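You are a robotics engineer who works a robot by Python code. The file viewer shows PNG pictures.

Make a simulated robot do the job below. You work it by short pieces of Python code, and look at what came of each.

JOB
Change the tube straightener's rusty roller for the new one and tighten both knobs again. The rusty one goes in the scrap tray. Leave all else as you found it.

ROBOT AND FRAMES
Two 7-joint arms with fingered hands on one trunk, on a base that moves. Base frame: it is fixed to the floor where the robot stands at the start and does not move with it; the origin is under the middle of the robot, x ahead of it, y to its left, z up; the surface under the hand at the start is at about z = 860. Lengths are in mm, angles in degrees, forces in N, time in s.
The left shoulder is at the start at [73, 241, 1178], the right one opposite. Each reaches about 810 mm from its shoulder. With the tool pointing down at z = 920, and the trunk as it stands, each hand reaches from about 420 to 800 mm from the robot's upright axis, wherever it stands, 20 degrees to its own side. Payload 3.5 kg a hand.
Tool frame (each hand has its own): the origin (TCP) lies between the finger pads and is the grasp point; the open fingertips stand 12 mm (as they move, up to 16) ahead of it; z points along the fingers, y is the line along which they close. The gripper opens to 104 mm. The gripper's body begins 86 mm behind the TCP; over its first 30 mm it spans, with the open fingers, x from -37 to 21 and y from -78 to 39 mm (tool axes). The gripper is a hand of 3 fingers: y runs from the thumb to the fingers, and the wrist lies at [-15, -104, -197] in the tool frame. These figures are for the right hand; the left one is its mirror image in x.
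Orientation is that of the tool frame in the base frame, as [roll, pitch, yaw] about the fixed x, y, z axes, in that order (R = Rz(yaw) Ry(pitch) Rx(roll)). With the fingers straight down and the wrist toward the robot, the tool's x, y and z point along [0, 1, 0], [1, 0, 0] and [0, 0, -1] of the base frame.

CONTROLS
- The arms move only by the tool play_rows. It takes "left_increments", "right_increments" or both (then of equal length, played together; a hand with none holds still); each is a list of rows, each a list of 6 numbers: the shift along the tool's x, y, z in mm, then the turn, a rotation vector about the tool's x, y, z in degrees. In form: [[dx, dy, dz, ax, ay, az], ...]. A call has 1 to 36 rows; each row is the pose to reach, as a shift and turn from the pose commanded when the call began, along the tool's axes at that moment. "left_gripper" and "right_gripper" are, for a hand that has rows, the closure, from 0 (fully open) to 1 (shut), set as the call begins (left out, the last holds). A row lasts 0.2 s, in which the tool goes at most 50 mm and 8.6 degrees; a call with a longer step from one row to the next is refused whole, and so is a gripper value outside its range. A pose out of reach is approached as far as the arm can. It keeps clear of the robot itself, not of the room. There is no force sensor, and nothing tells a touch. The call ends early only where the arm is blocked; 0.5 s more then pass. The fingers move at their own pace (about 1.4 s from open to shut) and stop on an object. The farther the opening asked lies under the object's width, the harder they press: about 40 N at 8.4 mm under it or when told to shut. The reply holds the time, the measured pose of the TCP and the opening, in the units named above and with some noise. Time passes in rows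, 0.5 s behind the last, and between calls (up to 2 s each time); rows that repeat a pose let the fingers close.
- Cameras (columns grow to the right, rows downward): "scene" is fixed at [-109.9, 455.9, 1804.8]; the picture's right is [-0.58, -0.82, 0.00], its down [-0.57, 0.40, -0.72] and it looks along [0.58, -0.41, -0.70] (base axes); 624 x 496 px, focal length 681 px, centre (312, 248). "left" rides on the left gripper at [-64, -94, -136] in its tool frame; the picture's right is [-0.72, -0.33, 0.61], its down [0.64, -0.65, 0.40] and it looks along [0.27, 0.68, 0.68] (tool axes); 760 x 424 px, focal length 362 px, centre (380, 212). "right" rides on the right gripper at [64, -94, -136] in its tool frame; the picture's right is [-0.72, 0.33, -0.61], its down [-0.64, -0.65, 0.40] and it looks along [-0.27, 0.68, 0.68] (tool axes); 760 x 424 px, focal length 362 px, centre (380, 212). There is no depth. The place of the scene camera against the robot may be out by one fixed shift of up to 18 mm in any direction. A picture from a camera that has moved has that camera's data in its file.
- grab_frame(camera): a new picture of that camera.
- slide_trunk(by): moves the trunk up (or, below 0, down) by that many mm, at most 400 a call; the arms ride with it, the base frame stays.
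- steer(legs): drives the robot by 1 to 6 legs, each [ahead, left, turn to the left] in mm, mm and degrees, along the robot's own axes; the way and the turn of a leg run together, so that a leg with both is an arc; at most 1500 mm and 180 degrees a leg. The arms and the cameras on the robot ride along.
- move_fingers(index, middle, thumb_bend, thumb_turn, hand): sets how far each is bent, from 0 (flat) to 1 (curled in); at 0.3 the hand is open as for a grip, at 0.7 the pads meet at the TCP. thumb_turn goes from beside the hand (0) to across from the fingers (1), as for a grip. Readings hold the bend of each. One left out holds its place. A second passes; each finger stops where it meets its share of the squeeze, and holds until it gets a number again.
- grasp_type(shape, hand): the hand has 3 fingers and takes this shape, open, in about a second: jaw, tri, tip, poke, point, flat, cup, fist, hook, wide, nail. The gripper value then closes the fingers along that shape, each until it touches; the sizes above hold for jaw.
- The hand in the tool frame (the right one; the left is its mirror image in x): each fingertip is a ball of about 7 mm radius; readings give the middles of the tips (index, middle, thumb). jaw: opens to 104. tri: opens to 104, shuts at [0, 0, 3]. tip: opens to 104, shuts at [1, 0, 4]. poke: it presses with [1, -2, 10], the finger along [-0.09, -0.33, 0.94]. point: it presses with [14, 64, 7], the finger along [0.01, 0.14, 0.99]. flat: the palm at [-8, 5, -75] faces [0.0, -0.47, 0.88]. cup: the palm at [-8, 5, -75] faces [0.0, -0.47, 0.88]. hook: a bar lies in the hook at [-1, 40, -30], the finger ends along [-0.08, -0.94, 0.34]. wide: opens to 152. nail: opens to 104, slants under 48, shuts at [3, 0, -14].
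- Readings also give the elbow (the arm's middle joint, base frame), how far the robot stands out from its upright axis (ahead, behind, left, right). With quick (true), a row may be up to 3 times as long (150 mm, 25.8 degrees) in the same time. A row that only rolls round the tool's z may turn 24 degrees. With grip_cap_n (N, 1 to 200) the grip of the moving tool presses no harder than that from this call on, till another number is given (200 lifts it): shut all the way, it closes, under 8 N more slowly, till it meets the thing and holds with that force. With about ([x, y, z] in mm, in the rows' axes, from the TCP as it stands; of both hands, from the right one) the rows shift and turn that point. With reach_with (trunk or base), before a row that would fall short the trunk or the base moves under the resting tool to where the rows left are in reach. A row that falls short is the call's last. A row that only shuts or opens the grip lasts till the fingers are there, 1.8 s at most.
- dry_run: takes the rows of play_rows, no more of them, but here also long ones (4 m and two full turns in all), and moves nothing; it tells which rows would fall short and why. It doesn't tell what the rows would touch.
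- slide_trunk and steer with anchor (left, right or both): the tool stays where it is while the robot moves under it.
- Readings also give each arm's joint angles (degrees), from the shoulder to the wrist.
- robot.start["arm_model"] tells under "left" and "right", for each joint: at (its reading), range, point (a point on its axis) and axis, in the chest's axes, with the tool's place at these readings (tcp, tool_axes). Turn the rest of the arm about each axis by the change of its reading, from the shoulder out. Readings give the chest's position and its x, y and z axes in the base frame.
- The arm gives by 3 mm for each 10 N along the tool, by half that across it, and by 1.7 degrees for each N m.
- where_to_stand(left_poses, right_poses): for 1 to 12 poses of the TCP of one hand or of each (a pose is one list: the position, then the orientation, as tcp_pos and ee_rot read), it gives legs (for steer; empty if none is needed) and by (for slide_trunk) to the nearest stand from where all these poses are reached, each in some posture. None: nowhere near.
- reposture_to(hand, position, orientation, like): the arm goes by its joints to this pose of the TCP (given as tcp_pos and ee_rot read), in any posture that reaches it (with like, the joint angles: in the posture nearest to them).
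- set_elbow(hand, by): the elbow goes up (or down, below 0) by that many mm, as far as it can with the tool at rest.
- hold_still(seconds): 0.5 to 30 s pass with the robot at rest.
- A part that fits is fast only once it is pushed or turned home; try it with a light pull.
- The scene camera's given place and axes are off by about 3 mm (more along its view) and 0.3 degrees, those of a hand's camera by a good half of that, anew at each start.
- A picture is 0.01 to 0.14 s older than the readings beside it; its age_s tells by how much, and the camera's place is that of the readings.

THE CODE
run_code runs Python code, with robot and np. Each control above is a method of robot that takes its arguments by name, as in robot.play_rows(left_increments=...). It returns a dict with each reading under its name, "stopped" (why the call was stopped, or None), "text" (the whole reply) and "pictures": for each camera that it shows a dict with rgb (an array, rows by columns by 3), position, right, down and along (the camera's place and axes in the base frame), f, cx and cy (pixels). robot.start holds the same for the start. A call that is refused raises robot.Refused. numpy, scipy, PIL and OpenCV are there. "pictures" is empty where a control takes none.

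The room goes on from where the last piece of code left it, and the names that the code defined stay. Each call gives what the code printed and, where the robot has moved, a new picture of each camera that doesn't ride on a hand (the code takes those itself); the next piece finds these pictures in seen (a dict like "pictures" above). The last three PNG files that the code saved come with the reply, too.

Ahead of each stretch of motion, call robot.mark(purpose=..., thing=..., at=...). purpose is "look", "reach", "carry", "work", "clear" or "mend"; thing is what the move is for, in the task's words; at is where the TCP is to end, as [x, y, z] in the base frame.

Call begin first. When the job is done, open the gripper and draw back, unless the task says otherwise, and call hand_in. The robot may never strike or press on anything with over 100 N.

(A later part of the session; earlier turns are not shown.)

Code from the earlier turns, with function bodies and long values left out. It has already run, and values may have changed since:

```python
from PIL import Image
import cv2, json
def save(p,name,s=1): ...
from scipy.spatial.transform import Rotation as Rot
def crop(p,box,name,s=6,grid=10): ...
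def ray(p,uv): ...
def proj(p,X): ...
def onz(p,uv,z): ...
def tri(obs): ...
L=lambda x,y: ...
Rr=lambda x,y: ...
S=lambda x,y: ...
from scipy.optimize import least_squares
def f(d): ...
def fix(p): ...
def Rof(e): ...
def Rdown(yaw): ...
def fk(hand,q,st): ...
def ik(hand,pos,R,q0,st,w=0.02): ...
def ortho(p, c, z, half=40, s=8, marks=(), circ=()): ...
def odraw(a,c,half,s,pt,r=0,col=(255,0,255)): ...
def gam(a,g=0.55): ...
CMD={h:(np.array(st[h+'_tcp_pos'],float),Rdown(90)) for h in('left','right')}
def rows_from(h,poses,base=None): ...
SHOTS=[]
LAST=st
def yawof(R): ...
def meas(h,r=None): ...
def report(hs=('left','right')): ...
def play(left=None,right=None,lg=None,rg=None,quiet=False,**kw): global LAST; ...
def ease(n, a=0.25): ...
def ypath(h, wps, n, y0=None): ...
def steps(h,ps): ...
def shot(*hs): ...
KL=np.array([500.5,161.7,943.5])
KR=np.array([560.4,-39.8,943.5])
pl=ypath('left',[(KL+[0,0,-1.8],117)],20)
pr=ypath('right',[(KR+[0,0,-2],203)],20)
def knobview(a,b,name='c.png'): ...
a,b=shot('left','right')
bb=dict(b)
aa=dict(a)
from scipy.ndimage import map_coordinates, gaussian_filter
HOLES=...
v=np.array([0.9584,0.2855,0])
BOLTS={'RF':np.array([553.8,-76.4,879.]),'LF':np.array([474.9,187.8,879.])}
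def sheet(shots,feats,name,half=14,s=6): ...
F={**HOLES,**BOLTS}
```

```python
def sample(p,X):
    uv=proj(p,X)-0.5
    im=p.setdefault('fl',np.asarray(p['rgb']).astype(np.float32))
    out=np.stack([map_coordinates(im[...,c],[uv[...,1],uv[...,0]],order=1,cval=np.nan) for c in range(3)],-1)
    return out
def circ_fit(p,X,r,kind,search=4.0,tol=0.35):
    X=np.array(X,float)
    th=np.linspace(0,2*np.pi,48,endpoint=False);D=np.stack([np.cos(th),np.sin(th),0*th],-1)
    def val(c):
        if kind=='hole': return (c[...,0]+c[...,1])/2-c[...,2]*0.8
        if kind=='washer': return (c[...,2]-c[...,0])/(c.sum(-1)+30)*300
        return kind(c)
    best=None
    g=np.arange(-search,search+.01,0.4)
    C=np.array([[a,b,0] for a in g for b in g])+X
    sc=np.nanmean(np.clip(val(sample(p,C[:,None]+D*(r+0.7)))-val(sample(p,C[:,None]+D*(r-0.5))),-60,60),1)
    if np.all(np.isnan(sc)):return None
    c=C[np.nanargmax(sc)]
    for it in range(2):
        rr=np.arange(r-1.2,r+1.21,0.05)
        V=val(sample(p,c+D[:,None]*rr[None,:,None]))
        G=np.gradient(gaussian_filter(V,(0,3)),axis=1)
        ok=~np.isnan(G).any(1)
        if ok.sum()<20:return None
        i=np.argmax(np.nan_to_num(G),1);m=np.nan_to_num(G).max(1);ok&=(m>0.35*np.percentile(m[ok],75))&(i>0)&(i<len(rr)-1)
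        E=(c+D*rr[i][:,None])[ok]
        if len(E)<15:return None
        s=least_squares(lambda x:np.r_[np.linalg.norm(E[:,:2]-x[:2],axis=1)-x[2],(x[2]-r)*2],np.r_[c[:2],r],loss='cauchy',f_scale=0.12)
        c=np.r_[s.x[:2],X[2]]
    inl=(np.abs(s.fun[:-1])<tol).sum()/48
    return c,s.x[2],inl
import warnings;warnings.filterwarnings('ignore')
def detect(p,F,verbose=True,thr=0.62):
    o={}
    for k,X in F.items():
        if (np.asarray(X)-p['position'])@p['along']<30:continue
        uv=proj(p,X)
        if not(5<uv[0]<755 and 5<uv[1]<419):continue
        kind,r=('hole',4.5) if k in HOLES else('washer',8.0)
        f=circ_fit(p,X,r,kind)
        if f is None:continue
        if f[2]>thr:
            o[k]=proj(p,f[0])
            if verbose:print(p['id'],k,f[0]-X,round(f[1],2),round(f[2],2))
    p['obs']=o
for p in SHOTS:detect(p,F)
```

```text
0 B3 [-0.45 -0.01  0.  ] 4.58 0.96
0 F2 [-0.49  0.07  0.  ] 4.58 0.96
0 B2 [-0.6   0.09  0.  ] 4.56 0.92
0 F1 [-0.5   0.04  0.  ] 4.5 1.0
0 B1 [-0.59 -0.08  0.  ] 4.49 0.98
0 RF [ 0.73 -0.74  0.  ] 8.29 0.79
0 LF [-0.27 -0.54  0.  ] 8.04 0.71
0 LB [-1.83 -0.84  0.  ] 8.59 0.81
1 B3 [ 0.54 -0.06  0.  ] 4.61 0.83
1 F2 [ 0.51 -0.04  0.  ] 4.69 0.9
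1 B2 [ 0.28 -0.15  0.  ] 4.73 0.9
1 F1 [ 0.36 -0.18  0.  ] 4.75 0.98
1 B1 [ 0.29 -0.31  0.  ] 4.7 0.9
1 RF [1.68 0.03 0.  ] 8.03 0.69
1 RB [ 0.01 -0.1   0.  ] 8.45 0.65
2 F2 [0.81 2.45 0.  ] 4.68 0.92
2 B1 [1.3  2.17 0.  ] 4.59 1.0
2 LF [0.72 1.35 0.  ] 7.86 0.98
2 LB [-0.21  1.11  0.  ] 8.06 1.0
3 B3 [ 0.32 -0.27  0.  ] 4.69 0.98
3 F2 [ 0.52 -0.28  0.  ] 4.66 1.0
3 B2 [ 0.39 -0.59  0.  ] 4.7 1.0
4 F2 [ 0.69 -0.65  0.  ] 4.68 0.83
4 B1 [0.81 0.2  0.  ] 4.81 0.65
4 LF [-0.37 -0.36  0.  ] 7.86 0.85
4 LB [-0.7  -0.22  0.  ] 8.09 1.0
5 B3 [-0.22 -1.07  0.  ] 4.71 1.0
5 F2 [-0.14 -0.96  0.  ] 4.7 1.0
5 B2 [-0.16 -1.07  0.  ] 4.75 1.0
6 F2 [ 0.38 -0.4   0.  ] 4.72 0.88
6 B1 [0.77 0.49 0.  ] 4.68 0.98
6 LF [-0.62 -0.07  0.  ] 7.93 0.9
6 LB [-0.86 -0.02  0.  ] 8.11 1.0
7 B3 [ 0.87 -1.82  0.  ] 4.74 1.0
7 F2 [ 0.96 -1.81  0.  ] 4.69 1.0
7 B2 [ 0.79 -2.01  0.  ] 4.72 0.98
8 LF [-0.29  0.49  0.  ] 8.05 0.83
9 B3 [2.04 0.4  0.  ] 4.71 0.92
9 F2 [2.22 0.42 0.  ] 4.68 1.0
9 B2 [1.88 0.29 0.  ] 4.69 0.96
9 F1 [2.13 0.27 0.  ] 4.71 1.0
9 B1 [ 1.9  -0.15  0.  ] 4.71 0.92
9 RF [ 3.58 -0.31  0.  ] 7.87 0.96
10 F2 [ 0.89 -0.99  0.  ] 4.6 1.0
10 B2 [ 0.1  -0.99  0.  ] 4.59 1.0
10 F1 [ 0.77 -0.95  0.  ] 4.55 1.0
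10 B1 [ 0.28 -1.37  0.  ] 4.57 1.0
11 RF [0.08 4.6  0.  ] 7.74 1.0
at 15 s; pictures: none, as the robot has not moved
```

```python
def camR(p): return np.array([p['right'],p['down'],p['along']]).T
def orth(R):
    U,_,Vt=np.linalg.svd(R);return U@Vt
NOM={}
for h,sg in(('left',-1),('right',1)):
    ps=[p for p in SHOTS if p['cam']==h]
    t=np.mean([p['R'].T@(p['position']-p['tcp']) for p in ps],0);R=orth(np.mean([p['R'].T@camR(p) for p in ps],0))
    print(h,t,np.std([p['R'].T@(p['position']-p['tcp']) for p in ps],0),R.T.round(3).tolist())
    NOM[h]=(t,R)
def rv(x):return Rot.from_rotvec(np.radians(x)).as_matrix()
def prior(p):
    # tool pose: mean of the TCP reading and of the picture's own camera data
    t,R=NOM[p['cam']]
    R2=orth(camR(p))@R.T; Rm=orth(R2+p['R']); p2=p['position']-Rm@t
    return (p['tcp']*0.65+p2*0.35),Rm
def mkcam(p,tp,Rt,he):
    q=dict(p);q['position']=tp+Rt@he[0];Rc=Rt@he[1];q['right'],q['down'],q['along']=Rc.T;q['tp']=tp;q['Rt']=Rt
    return q
def BA(shots,F0,verbose=True):
    keys=list(F0);n=len(shots);PR=[prior(p) for p in shots]
    X0=np.array([F0[k] for k in keys],float)
    def unpack(x):
        he={h:(NOM[h][0]+x[6*i:6*i+3],NOM[h][1]@rv(x[6*i+3:6*i+6])) for i,h in enumerate(('left','right'))}
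        X=X0+x[12:12+3*len(keys)].reshape(-1,3);d=x[12+3*len(keys):].reshape(-1,6)
        return he,dict(zip(keys,X)),d
    def f(x):
        he,X,d=unpack(x);r=[x[0:3]/1.8,x[3:6]/0.2,x[6:9]/1.8,x[9:12]/0.2,x[12:12+3*len(keys)]/10]
        for grp in (HOLES,BOLTS,globals().get('PINS',{})):
            z=np.array([X[k][2] for k in grp if k in X]); 
            if len(z):r.append((z-z.mean())/0.08)
        for p,(tp,Rt),di in zip(shots,PR,d):
            q=mkcam(p,tp+di[:3],rv(di[3:])@Rt,he[p['cam']]);r+= [di[:3]/0.6,di[3:]/0.15]
            for k,uv in p['obs'].items():
                if k in X:r.append((proj(q,X[k])-uv)/(0.5 if k in BOLTS else 0.25))
        return np.concatenate(r)
    s=least_squares(f,np.zeros(12+3*len(keys)+6*n),loss='soft_l1',f_scale=2)
    he,X,d=unpack(s.x)
    if verbose:
        print('he',s.x[:12],'cost',s.cost)
        for k in X:print(k,X[k])
    for p,(tp,Rt),di in zip(shots,PR,d):
        p['fit']=mkcam({k:v for k,v in p.items() if k!='fit'},tp+di[:3],rv(di[3:])@Rt,he[p['cam']])
        if verbose:print(p['id'],p['cam'],'d',di,'vs cmd',p['fit']['tp']-p['cmd'][0],'res',np.round([np.linalg.norm(proj(p['fit'],X[k])-uv) for k,uv in p['obs'].items() if k in X],1))
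    return he,X
HE,FX=BA(SHOTS,F)
```

```text
left [ -64.49  -94.41 -135.04] [0.39 1.03 1.14] [[-0.719, -0.326, 0.613], [0.64, -0.654, 0.404], [0.269, 0.683, 0.679]]
right [  63.21  -95.38 -134.66] [0.83 0.94 0.53] [[-0.719, 0.326, -0.613], [-0.641, -0.653, 0.404], [-0.269, 0.683, 0.679]]
he [ 0.97  0.9   0.88  0.1  -0.16 -0.03  0.65 -1.4  -0.48  0.02 -0.09  0.03] cost 12.206188063797958
B3 [587.07   4.96 915.03]
F2 [541.02  27.66 915.09]
B2 [566.93  71.98 915.03]
F1 [521.01  94.87 915.04]
B1 [546.89 139.05 915.03]
RF [553.82 -75.06 881.5 ]
LF [474.99 187.3  881.5 ]
RB [622.36 -54.54 881.5 ]
LB [544.23 208.21 881.5 ]
0 left d [-0.09 -0.14 -0.3   0.02  0.06 -0.04] vs cmd [ 0.19  0.18 -0.76] res [0.1 0.1 0.2 0.1 0.1 0.1 0.2 0.3]
1 right d [ 0.02  0.21 -0.2  -0.01  0.03 -0.  ] vs cmd [-0.68  0.25  0.09] res [0.  0.  0.1 0.1 0.1 0.3 0. ]
2 left d [-0.17 -0.44  0.06 -0.02  0.    0.08] vs cmd [ 0.    0.21 -1.13] res [0.1 0.1 0.  0.1]
3 right d [ 0.13 -0.49  0.37 -0.02 -0.01  0.02] vs cmd [-1.17 -0.23 -0.75] res [0.1 0.1 0.1]
4 left d [ 0.16  0.39 -0.18  0.03  0.04  0.01] vs cmd [ 0.43 -0.8  -0.68] res [0.  0.1 0.1 0.2]
5 right d [ 0.53 -0.08 -0.38 -0.04 -0.    0.04] vs cmd [-0.01  0.35  0.16] res [0.1 0.1 0.1]
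6 left d [ 0.19  0.19 -0.11  0.03 -0.03  0.08] vs cmd [ 0.76 -1.15 -0.78] res [0.1 0.1 0.1 0.1]
7 right d [-0.82  0.01  0.1   0.01  0.02  0.01] vs cmd [ 0.24 -0.58 -0.24] res [0.1 0.  0. ]
8 left d [-0.16 -0.1   0.04 -0.01  0.01  0.01] vs cmd [ 1.4  -0.97 -0.95] res [0.1]
9 right d [-0.07  0.3   0.32  0.09 -0.02 -0.06] vs cmd [ 1.35 -1.49  0.05] res [0.2 0.1 0.1 0.  0.  0.2]
10 left d [ 0.03  0.55  0.39  0.11 -0.11 -0.12] vs cmd [-0.45  1.87 -0.7 ] res [0.2 0.4 0.1 0.1]
11 right d [ 0.17 -0.43 -0.15 -0.02 -0.01  0.01] vs cmd [1.32 1.55 0.34] res [0.2]
at 15 s; pictures: none, as the robot has not moved
```

```python
u=(FX['B1']-FX['B3']);u[2]=0;u/=np.linalg.norm(u);v=np.array([u[1],-u[0],0]);HEAD=np.degrees(np.arctan2(v[1],v[0]))
FM=(FX['F1']+FX['F2'])/2;ZP=FM[2]
STUD={'left':FM+105*u,'right':FM-105*u};print(HEAD,STUD)
SH=[16.3,2.0,0.0,14.0]
def star(x,sh,th,Rb=np.eye(3)):
    r=sh[0]+sh[1]*np.cos(6*th)+sh[2]*np.cos(12*th);dr=-6*sh[1]*np.sin(6*th)-12*sh[2]*np.sin(12*th)
    a=th+np.radians(x[3]);e=np.stack([np.cos(a),np.sin(a),0*a],-1);t=np.stack([-np.sin(a),np.cos(a),0*a],-1)
    n=e*r[:,None]-t*dr[:,None];n/=np.linalg.norm(n,axis=1)[:,None]
    return x[:3]+(e*r[:,None])@Rb.T,n@Rb.T
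TH=np.linspace(0,2*np.pi,144,endpoint=False)
def star_pts(q,x,sh,sel=None):
    X,n=star(x,sh,TH)
    if sel is None:
        vw=q['position']-X;vw/=np.linalg.norm(vw,axis=1)[:,None];d=(n*vw).sum(1);sel=(d>0,np.abs(d)>0.06)
    X=X-np.outer(np.where(sel[0],sh[3]-0.5,0.5),[0,0,1])
    return X,n,sel
def star_edges(q,x,sh,rng):
    X,n,sel=star_pts(q,x,sh)
    dd=np.arange(-rng,rng+.01,0.05)
    V=np.log(sample(q,X[:,None]+n[:,None]*dd[None,:,None]).mean(-1)+25)
    V=sample(q,X[:,None]+n[:,None]*dd[None,:,None]).mean(-1)
    G=np.nan_to_num(np.gradient(gaussian_filter(V,(0,3)),axis=1))
    i=G.argmax(1);ok=sel[1]&(G.max(1)>0.35)&(i>0)&(i<len(dd)-1)&(V[np.arange(len(i)),np.maximum(i-14,0)]<75)
    E=proj(q,X+n*dd[i][:,None]);t=proj(q,X+np.cross([0,0,1],n)*0.1)-proj(q,X);N=np.stack([t[:,1],-t[:,0]],-1);N/=np.linalg.norm(N,axis=1)[:,None]
    return E,N,ok,sel
def star_res(q,x,sh,ed):
    E,N,ok,sel=ed
    return ((proj(q,star_pts(q,x,sh,sel)[0])-E)*N).sum(1)[ok]
def star_fit(q,x0,sh=None,w=(0.02,0.02,0.02,0.01),rngs=(3,2,1.2,0.8)):
    sh=sh or SH;x=np.array(x0,float);x0=x.copy()
    for rng in rngs:
        ed=star_edges(q,x,sh,rng)
        s=least_squares(lambda y:np.r_[star_res(q,y,sh,ed),(y-x0)*w],x,loss='cauchy',f_scale=0.5 if rng<2 else 1.5);x=s.x
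    r=star_res(q,x,sh,ed)
    return x,(np.abs(r)<0.6).sum(),ed
def star_img(q,x,sh=None,s=5,half=60):
    sh=sh or SH
    c=np.round(proj(q,x[:3]-[0,0,5])).astype(int);x0,y0=c-half
    a=np.array(Image.fromarray(gam(np.asarray(q['rgb']),0.65)).crop((x0,y0,x0+2*half,y0+2*half)).resize((2*half*s,2*half*s),Image.BICUBIC))
    for w in (proj(q,star_pts(q,x,sh)[0])-[x0,y0])*s: cv2.circle(a,tuple(np.round(w).astype(int)),1,(255,0,255),-1)
    return a
ang0={0:-9,2:-9,4:-9,1:-12,3:-12,5:-12}
fits={}
for i,a0 in ang0.items():
    q=SHOTS[i]['fit'];fits[i]=star_fit(q,np.r_[STUD[q['cam']][:2],944.5,a0],w=(3,3,0.02,0.01));print(i,fits[i][:2])
def f(y):
    return np.concatenate([star_res(SHOTS[i]['fit'],np.r_[y[4:6] if i%2==0 else y[6:8],y[8],y[9+i%2]],y[:4],fits[i][2]) for i in fits])
s=least_squares(f,np.r_[SH,STUD['left'][:2],STUD['right'][:2],944.5,-9,-12],loss='cauchy',f_scale=0.5);print(s.x)
SH=list(s.x[:4])
Image.fromarray(np.vstack([np.hstack([star_img(SHOTS[i]['fit'],np.r_[s.x[4:6] if i%2==0 else s.x[6:8],s.x[8],s.x[9+i%2]],s=4) for i in ii]) for ii in((0,2,4),(1,3,5))])).save('a.png')
```

```text
16.681761405441183 {'left': array([500.87, 161.84, 915.06]), 'right': array([561.16, -39.32, 915.06])}
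0 (array([499.  , 161.53, 948.68, -13.56]), np.int64(125))
2 (array([501.95, 163.37, 948.01, -13.52]), np.int64(86))
4 (array([501.83, 162.88, 946.87, -13.48]), np.int64(92))
1 (array([557.98, -40.04, 949.34, -13.32]), np.int64(130))
3 (array([560.6 , -37.4 , 948.13, -13.28]), np.int64(96))
5 (array([560.54, -37.45, 947.58, -13.44]), np.int64(84))
[ 16.98   1.71  -0.    12.93 500.91 161.76 561.1  -39.41 944.6  -13.49
 -13.28]
at 15 s; pictures: a.png
```

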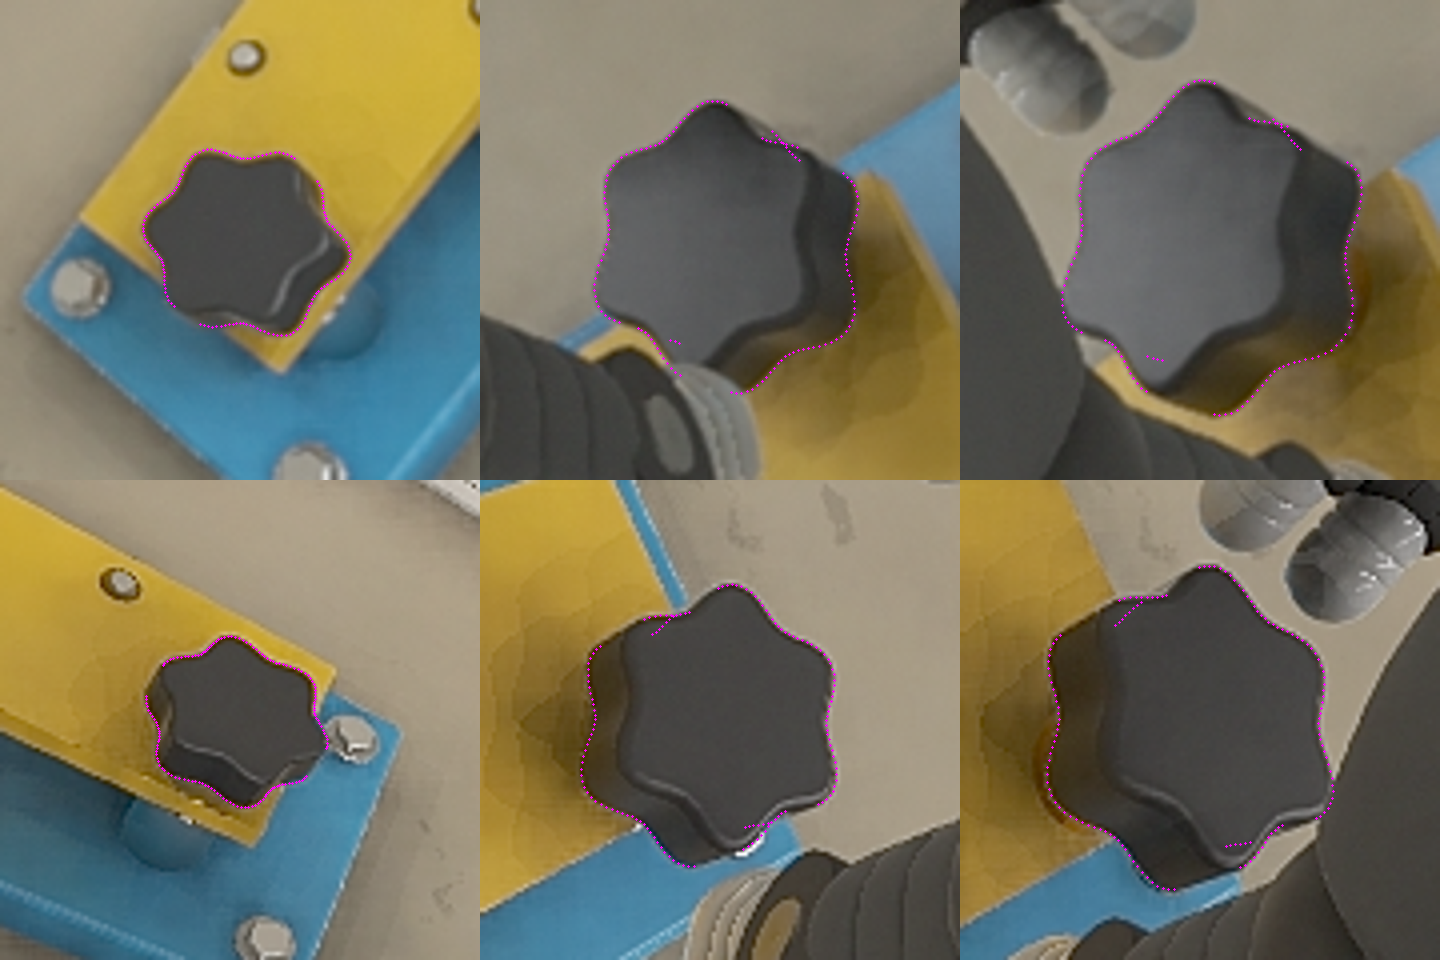

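```python
STUD={'left':np.array([500.9,161.8,915.06]),'right':np.array([561.13,-39.37,915.06])}
def knob_on_stud(p,a0,z0=945,w=8):
    q=p['fit'];best=None
    for da in (-20,-10,0,10,20):
        x,n,ed=star_fit(q,np.r_[STUD[q['cam']][:2],z0,a0+da],w=(w,w,0.02,0.01))
        if best is None or n>best[1]:best=(x,n)
    x,n=best
    print(p['id'],p['cam'],'dxy',x[:2]-STUD[q['cam']][:2],'top z %.2f'%x[2],'ang %.1f'%x[3],'n',n,'in tool',q['Rt'].T@(x[:3]-q['tp']),'tcp z %.2f'%q['tp'][2])
    return x
ims=[]
for i,a0 in {6:-13,8:37,10:173,7:-13,9:37,11:142}.items():
    x=knob_on_stud(SHOTS[i],a0);ims.append(star_img(SHOTS[i]['fit'],x,s=4))
Image.fromarray(np.vstack([np.hstack(ims[:3]),np.hstack(ims[3:])])).save('a.png')
```

```text
6 left dxy [ 0.02 -0.12] top z 944.81 ang -18.2 n 72 in tool [-1.17 -0.07 -5.09] tcp z 939.72
8 left dxy [-0.13 -0.99] top z 943.75 ang 32.5 n 91 in tool [-1.1   0.28 -3.9 ] tcp z 939.85
10 left dxy [0.03 0.64] top z 944.97 ang 174.2 n 86 in tool [-1.41  0.28 -3.97] tcp z 941.00
7 right dxy [ 0.87 -1.12] top z 943.22 ang -5.5 n 94 in tool [ 0.82  1.08 -2.97] tcp z 940.26
9 right dxy [ 0.38 -0.03] top z 944.54 ang 40.3 n 96 in tool [ 1.9   0.02 -3.69] tcp z 940.85
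11 right dxy [-0.33  0.43] top z 945.12 ang 146.3 n 92 in tool [ 1.1  -0.25 -3.29] tcp z 941.84
at 15 s; pictures: a.png
```

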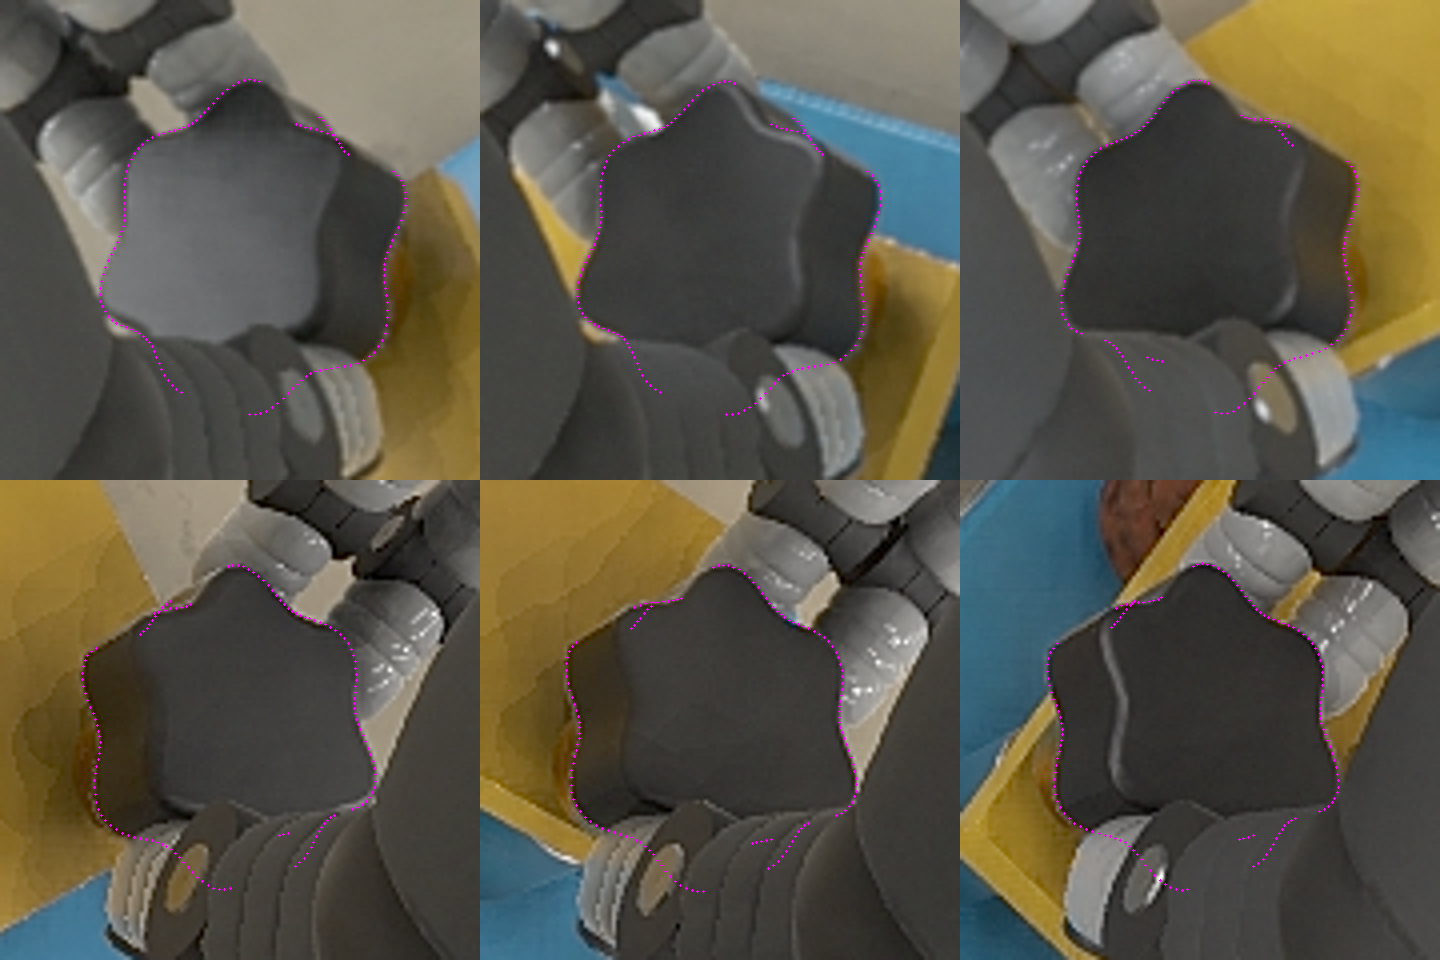

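```python
FREE={'left':np.array([0.2,-0.3,-0.8]),'right':np.array([-0.5,0.1,-0.1])}   # true minus recorded command, in free air
INT={'left':np.array([-1.4,0.2]),'right':np.array([1.6,0.0])}              # knob axis in the tool frame
def kpose(h,yaw,z,c=None):
    R=Rdown(yaw);c=STUD[h] if c is None else c
    return (np.r_[c[:2],z]-R@np.r_[INT[h],0]-FREE[h],R)
YAW={'left':117.,'right':203.}
def roll(h,y1,z1,n,dwell=1,zf=None,c=None):
    y0=YAW[h];s=ease(n,0.2);p0=CMD[h][0];z0=p0[2]+FREE[h][2]
    off=p0-kpose(h,y0,z0,c)[0]
    out=[CMD[h]]*dwell
    for k in s:
        p,R=kpose(h,y0+(y1-y0)*k,z0+(z1-z0)*k if zf is None else zf(k),c);out.append((p+off*(1-k),R))
    return out
def turn(tg,n,g,dwell=1,zf=None,**kw):
    a={h:roll(h,y,z,n,dwell,None if zf is None else zf[h]) for h,(y,z) in tg.items()}
    r=play(a.get('left'),a.get('right'),g if 'left' in a else None,g if 'right' in a else None,**kw)
    for h in tg:YAW[h]=tg[h][0]
    return r
def locate(p,F=None,verbose=False,thr=0.62):
    F=F or FX;tp,Rt=prior(p);he=HE[p['cam']]
    q=mkcam(p,tp,Rt,he);detect(q,F,verbose,thr);p['obs']=q['obs']
    def f(d):
        q=mkcam(p,tp+d[:3],rv(d[3:])@Rt,he)
        return np.concatenate([d[:3]/0.6,d[3:]/0.15]+[(proj(q,F[k])-uv)/(0.5 if k in BOLTS else 0.25) for k,uv in p['obs'].items()])
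    s=least_squares(f,np.zeros(6),loss='soft_l1',f_scale=2)
    p['fit']=mkcam({k:v for k,v in p.items() if k!='fit'},tp+s.x[:3],rv(s.x[3:])@Rt,he)
    print(p['id'],p['cam'],list(p['obs']),'res',np.abs(s.fun[6:]).max().round(1) if len(s.fun)>6 else None,'tcp',p['fit']['tp'],'vs cmd',p['fit']['tp']-p['cmd'][0],'rot err',np.degrees(Rot.from_matrix(p['fit']['Rt']@p['cmd'][1].T).as_rotvec()))
    return p['fit']
KA={'left':174.,'right':146.};KZ={'left':945.3,'right':945.2}
def look_knobs(hs=('left','right'),da={},upd=True):
    ims=[]
    for h in hs:
        p=shot(h);locate(p);x=knob_on_stud(p,KA[h]+da.get(h,0),KZ[h]);ims.append(star_img(p['fit'],x,s=4))
        if upd:
            e=KA[h]+da.get(h,0);KA[h]=e+((x[3]-e+30)%60-30);KZ[h]=x[2]
    return np.hstack(ims)
try:
    turn({'left':(-63,941.8),'right':(23,941.8)},14,0.48)
except robot.Refused as e:
    print('refused',e)
else:
    Image.fromarray(look_knobs()).save('a.png')
```

```text
t 19.9 stopped None chest [53.1, 0.4, 1181.7]
  left pos [501.3 160.9 941.5] rot [179.8, -0.3, -63.2] err [-0.21 -0.04 -1.1 ] [-0.36  0.04 -0.2 ] w 54.4 tips [[-6.3, 34.4, 3.5], [11.1, 33.8, 4.3], [0.2, -35.1, 3.3]] q [  94.   24.  -88.   60.  120. -104. -114.]
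  right pos [560.9 -39.4 941.6] rot [-179.7, 0.1, 23.0] err [ 0.74  0.7  -0.3 ] [ 0.24  0.21 -0.  ] w 54.5 tips [[5.2, 35.0, 4.0], [-11.0, 33.7, 4.3], [-0.9, -36.3, 3.2]] q [  98.   -3.  -97.   64.   65. -109.  131.]
12 left ['F2', 'B1', 'LF', 'LB'] res 1.3 tcp [501.24 159.84 942.32] vs cmd [-0.28 -1.1  -0.28] rot err [-0.22  0.06 -0.22]
12 left dxy [-0.12 -0.39] top z 945.27 ang 174.1 n 123 in tool [-1.6  -0.3  -2.95] tcp z 942.32
13 right ['B3', 'RB'] res 0.8 tcp [560.   -40.5  942.18] vs cmd [-0.16 -0.4   0.28] rot err [ 0.12  0.24 -0.06]
13 right dxy [-0.14  0.28] top z 945.87 ang 146.5 n 121 in tool [ 1.44 -0.92 -3.69] tcp z 942.18
at 20 s; pictures: scene, a.png
```

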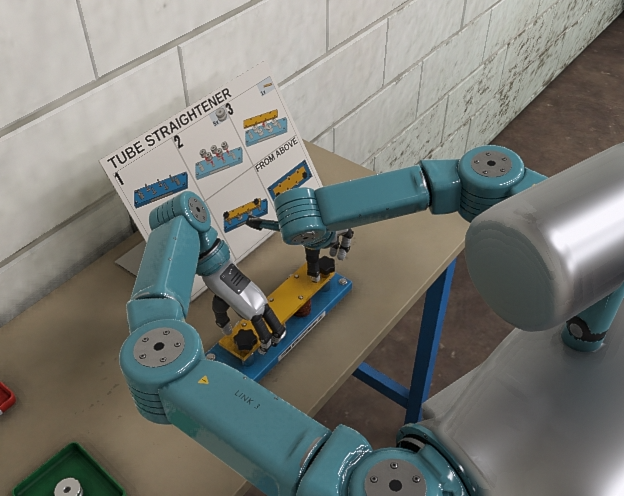

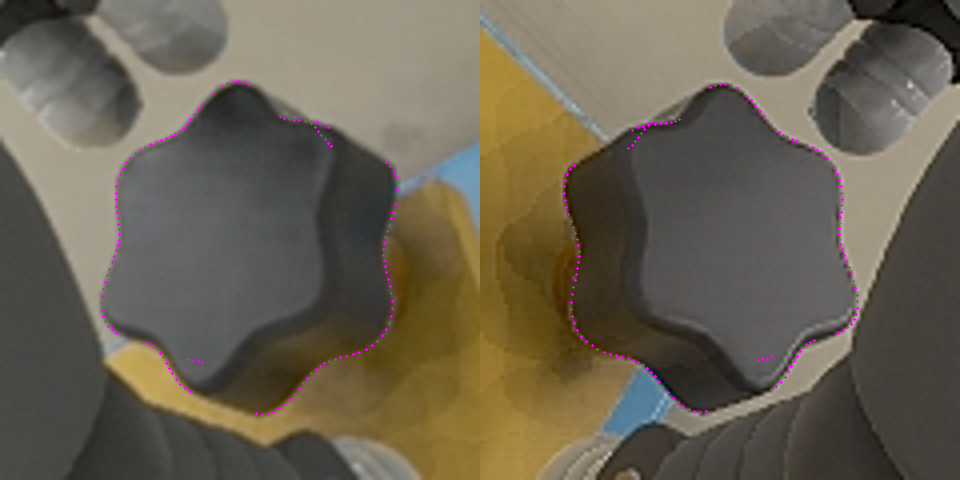

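```python
def unscrew(hs=('left','right'),pull=2.0,dz=0.8,n=17):
    END={'left':117,'right':203}
    z0={h:CMD[h][0][2]+FREE[h][2] for h in hs}
    zf={h:(lambda k,z=z0[h]:z+dz*k+pull*np.clip((k-0.5)*2,0,1)) for h in hs}
    da={h:END[h]-YAW[h] for h in hs}
    turn({h:(END[h],0) for h in hs},n,0.82,zf=zf)
    return look_knobs(hs,da)
im=unscrew()
Image.fromarray(im).save('a.png')
bb=dict(SHOTS[-1]);bb['rgb']=gam(bb['rgb'],0.6);crop(bb,(410,70,510,170),'b.png',8)
```

```text
t 24.8 stopped None chest [53.6, 0.8, 1181.6]
  left pos [499.8 165.5 944.3] rot [-179.8, 0.0, 117.1] err [-0.09  2.24 -1.1 ] [-0.09  0.18  0.1 ] w 23.3 tips [[-7.4, 21.0, 3.5], [10.3, 16.8, 4.0], [0.1, -22.4, 3.1]] q [ 97.  37. -96. 118.  51. -97. 108.]
  right pos [562.5 -38.  943.3] rot [179.6, 0.2, -156.8] err [-0.6   0.84 -1.4 ] [ 0.45 -0.03  0.2 ] w 23.3 tips [[6.1, 21.3, 4.1], [-12.4, 16.9, 4.3], [-0.5, -21.5, 2.8]] q [ 92.  10. -84.  46. 119. -82. -81.]
14 left ['F2', 'B2', 'F1', 'B1', 'LF'] res 1.5 tcp [499.08 165.14 943.84] vs cmd [-0.81  1.89 -1.56] rot err [-0.02 -0.01 -0.02]
14 left dxy [-0.01  0.57] top z 945.61 ang 350.2 n 100 in tool [-3.3   0.36 -1.77] tcp z 943.84
15 right ['RF', 'RB'] res 0.9 tcp [562.63 -37.93 943.45] vs cmd [-0.48  0.92 -1.25] rot err [ 0.43 -0.04  0.25]
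15 right dxy [-0.57 -0.  ] top z 945.84 ang 329.6 n 101 in tool [ 2.47 -0.49 -2.4 ] tcp z 943.45
at 25 s; pictures: scene, a.png, b.png
```

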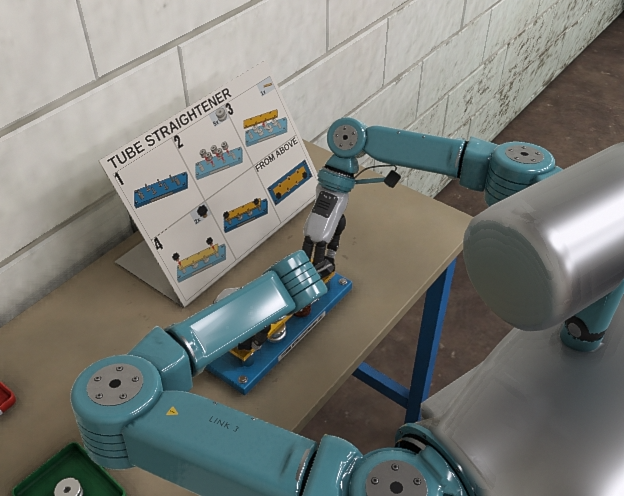

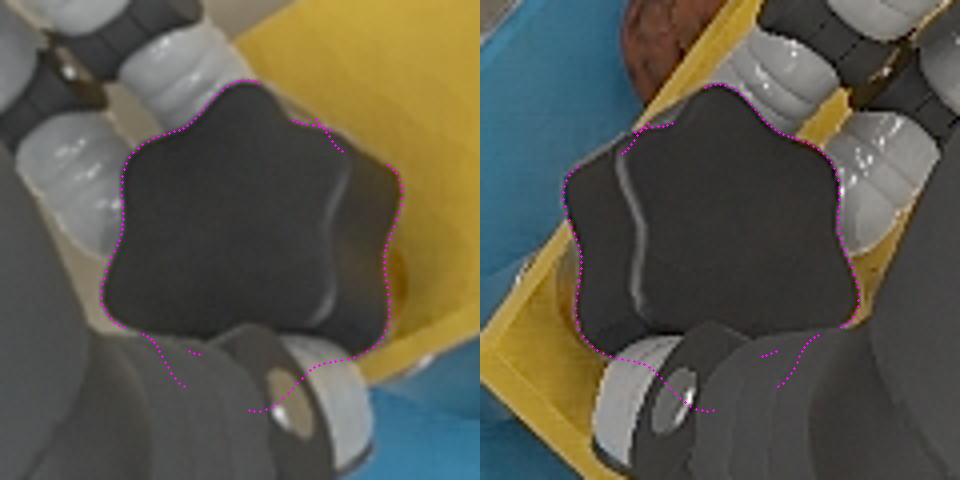

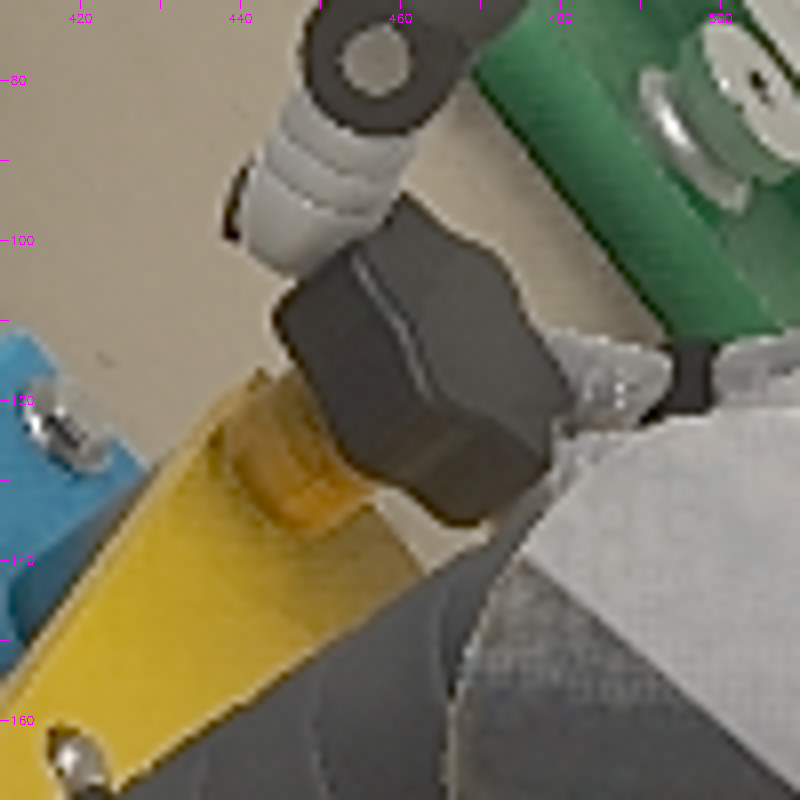

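```python
INT={'left':np.array([-2.6,0.2]),'right':np.array([2.5,0.0])}
def rewind(hs=('left','right'),n=13):
    ST={'left':-63,'right':23}
    turn({h:(ST[h],KZ[h]-4.0) for h in hs},n,0.48,quiet=True)
    return look_knobs(hs)
i1=rewind();i2=unscrew(pull=2.5,dz=0.6)
Image.fromarray(np.vstack([i1,i2])).save('a.png')
bb=dict(SHOTS[-1]);bb['rgb']=gam(bb['rgb'],0.6);crop(bb,(410,70,510,170),'b.png',8)
```

```text
16 left ['F2', 'LF', 'LB'] res 0.4 tcp [501.82 159.52 942.5 ] vs cmd [-0.24 -0.35  0.09] rot err [-0.18  0.05 -0.07]
16 left dxy [-0.04 -0.06] top z 945.85 ang 350.0 n 121 in tool [-2.41 -0.14 -3.35] tcp z 942.50
17 right ['B3', 'RB'] res 0.8 tcp [558.97 -40.64 942.41] vs cmd [-0.36 -0.2   0.48] rot err [-0.11  0.15 -0.06]
17 right dxy [-0.26  0.28] top z 946.48 ang 329.4 n 124 in tool [ 2.34 -0.68 -4.07] tcp z 942.41
t 33.5 stopped None chest [54.0, -0.4, 1180.9]
  left pos [499.1 165.2 943.1] rot [180.0, 0.3, 116.9] err [-0.24  0.87 -2.41] [-0.27 -0.14 -0.1 ] w 23.3 tips [[-6.2, 21.3, 4.7], [11.7, 16.8, 3.2], [0.5, -22.3, 3.1]] q [ 98.  38. -97. 119.  51. -96. 109.]
  right pos [564.8 -38.5 942.6] rot [179.4, 0.0, -156.8] err [ 0.87 -0.01 -2.44] [0.55 0.24 0.2 ] w 23.6 tips [[5.0, 21.0, 4.0], [-11.8, 16.4, 3.0], [1.7, -22.4, 3.7]] q [ 92.  10. -83.  45. 118. -82. -81.]
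18 left ['F2', 'B2', 'F1', 'B1'] res 1.5 tcp [499.2  165.01 943.96] vs cmd [-0.14  0.69 -1.55] rot err [-0.25 -0.27 -0.35]
18 left dxy [-0.01  0.5 ] top z 946.35 ang 527.8 n 98 in tool [-3.2   0.3  -2.37] tcp z 943.96
19 right ['RF'] res 0.4 tcp [563.86 -37.39 942.92] vs cmd [-0.07  1.1  -2.12] rot err [0.59 0.22 0.1 ]
19 right dxy [-0.3   0.02] top z 946.22 ang 507.1 n 97 in tool [ 3.55 -0.58 -3.31] tcp z 942.92
at 33 s; pictures: scene, a.png, b.png
```

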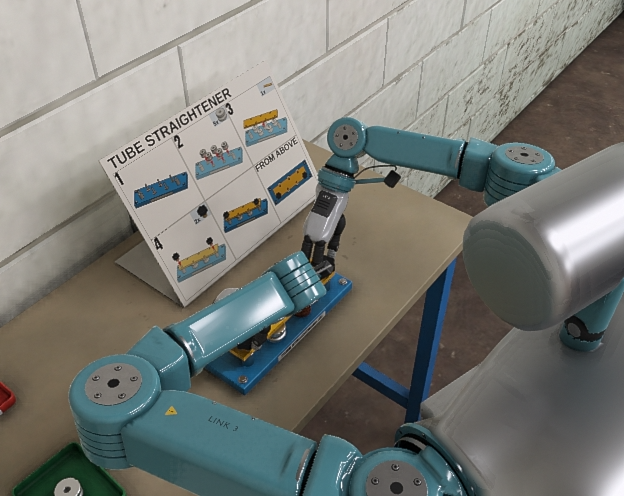

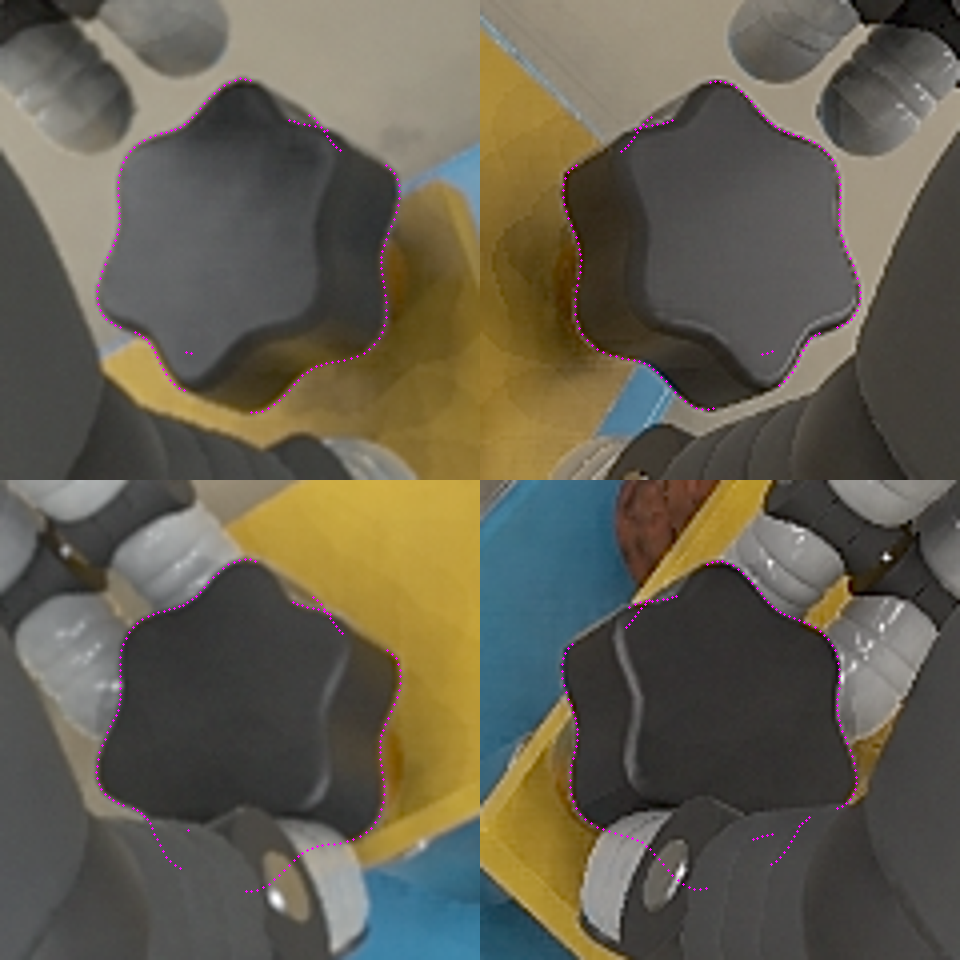

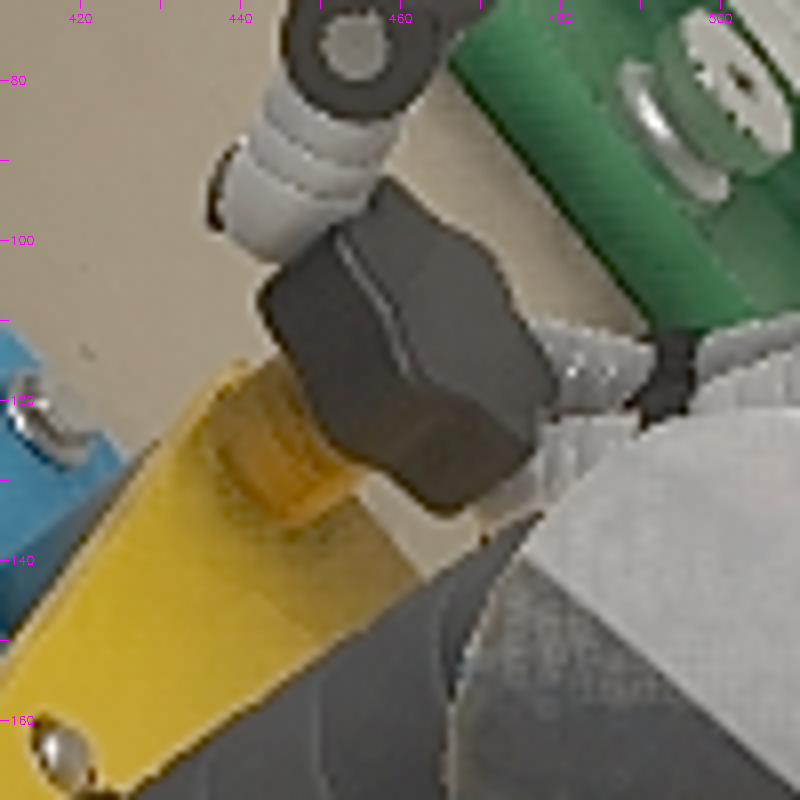

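```python
def expz(h): return 944.6+1.25*(KA[h]+13.4)/360
def cycle(hs):
    for h in hs:KZ[h]=expz(h)
    i1=rewind(hs);i2=unscrew(hs,pull=2.8,dz=0.6)
    ex={h:KZ[h]-expz(h) for h in hs};print('turns',{h:round((KA[h]+13.4)/360,2) for h in hs},'excess rise',ex)
    return np.vstack([i1,i2]),ex
for k in range(2):
    im,ex=cycle(('left','right'))
    if max(ex.values())>1.0 or LAST['stopped']:break
Image.fromarray(im).save('a.png')
bb=dict(SHOTS[-1]);bb['rgb']=gam(bb['rgb'],0.6);crop(bb,(410,70,510,170),'b.png',8)
```

```text
20 left ['F2', 'LF', 'LB'] res 0.7 tcp [502.3  159.89 942.8 ] vs cmd [ 0.24  0.02 -0.48] rot err [-0.12 -0.13 -0.29]
20 left dxy [-0.1  -0.03] top z 946.20 ang 528.0 n 123 in tool [-2.34  0.49 -3.41] tcp z 942.80
21 right ['B3', 'RB'] res 0.6 tcp [558.51 -41.1  943.25] vs cmd [-0.81 -0.66  0.74] rot err [-0.19  0.1  -0.26]
21 right dxy [-0.2   0.05] top z 947.05 ang 507.5 n 120 in tool [ 2.91 -0.71 -3.81] tcp z 943.25
t 42.7 stopped None chest [53.3, -0.1, 1179.9]
  left pos [499.2 164.1 944. ] rot [-179.9, 0.2, 117.0] err [-0.14 -0.23 -2.68] [-0.22 -0.   -0.  ] w 23.6 tips [[-7.9, 20.8, 4.0], [11.0, 17.4, 2.9], [0.9, -21.1, 3.4]] q [ 101.   37. -100.  119.   53.  -94.  110.]
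  right pos [564.4 -37.4 944.1] rot [179.5, -0.2, -156.8] err [ 0.47  1.09 -1.81] [0.38 0.38 0.2 ] w 23.3 tips [[7.3, 21.1, 4.3], [-10.7, 17.0, 4.4], [-0.5, -22.0, 2.5]] q [ 92.  10. -84.  44. 119. -83. -81.]
22 left ['F2', 'B2', 'F1', 'B1', 'LF'] res 1.3 tcp [498.7  165.26 944.49] vs cmd [-0.64  0.94 -2.19] rot err [-0.21 -0.06 -0.17]
22 left dxy [0.   0.54] top z 946.79 ang 703.8 n 104 in tool [-3.61  0.65 -2.29] tcp z 944.49
23 right ['RF'] res 0.3 tcp [563.89 -37.38 944.69] vs cmd [-0.04  1.11 -1.22] rot err [0.34 0.35 0.2 ]
23 right dxy [-0.38  0.01] top z 947.43 ang 690.8 n 102 in tool [ 3.67 -0.56 -2.74] tcp z 944.69
turns {'left': np.float64(1.99), 'right': np.float64(1.96)} excess rise {'left': np.float64(-0.3023822654037076), 'right': np.float64(0.38936765395567363)}
24 left ['F2', 'LF', 'LB'] res 0.4 tcp [502.27 158.99 943.39] vs cmd [ 0.21 -0.88 -0.5 ] rot err [-0.21  0.09 -0.2 ]
24 left dxy [-0.03 -0.17] top z 946.84 ang 703.7 n 129 in tool [-2.97  0.07 -3.46] tcp z 943.39
25 right ['B3', 'RB'] res 0.5 tcp [559.38 -41.47 942.48] vs cmd [ 0.05 -1.02 -0.67] rot err [ 0.06  0.04 -0.05]
25 right dxy [-0.09 -0.  ] top z 946.86 ang 690.5 n 116 in tool [ 2.35 -1.28 -4.38] tcp z 942.48
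t 51.9 stopped None chest [54.3, 0.6, 1180.8]
  left pos [498.9 166.6 944.5] rot [-180.0, -0.1, 116.9] err [-0.44  2.27 -2.79] [ 0.09  0.05 -0.1 ] w 24.3 tips [[-6.4, 21.9, 4.1], [11.1, 15.3, 3.1], [-0.7, -20.4, 2.3]] q [ 103.   37. -102.  119.   54.  -93.  111.]
  right pos [563.8 -37.1 945. ] rot [179.7, -0.1, -157.0] err [-0.13  1.39 -1.55] [ 0.24  0.21 -0.  ] w 24.0 tips [[6.2, 21.9, 4.3], [-12.2, 16.4, 2.6], [-0.3, -21.3, 1.9]] q [ 92.  10. -83.  44. 118. -83. -82.]
26 left ['F2', 'B2', 'F1', 'B1', 'LF'] res 1.5 tcp [497.98 166.23 944.52] vs cmd [-1.36  1.9  -2.77] rot err [ 0.08 -0.11 -0.21]
26 left dxy [-0.01  0.62] top z 947.32 ang 885.2 n 103 in tool [-4.7   0.89 -2.8 ] tcp z 944.52
27 right ['RF', 'RB'] res 1.0 tcp [564.17 -38.08 944.1 ] vs cmd [ 0.24  0.41 -2.44] rot err [0.19 0.29 0.04]
27 right dxy [-0.42  0.03] top z 947.83 ang 871.5 n 99 in tool [ 3.69  0.22 -3.71] tcp z 944.10
turns {'left': np.float64(2.5), 'right': np.float64(2.46)} excess rise {'left': np.float64(-0.4031642961632542), 'right': np.float64(0.15677945498532608)}
at 52 s; pictures: scene, a.png, b.png
```

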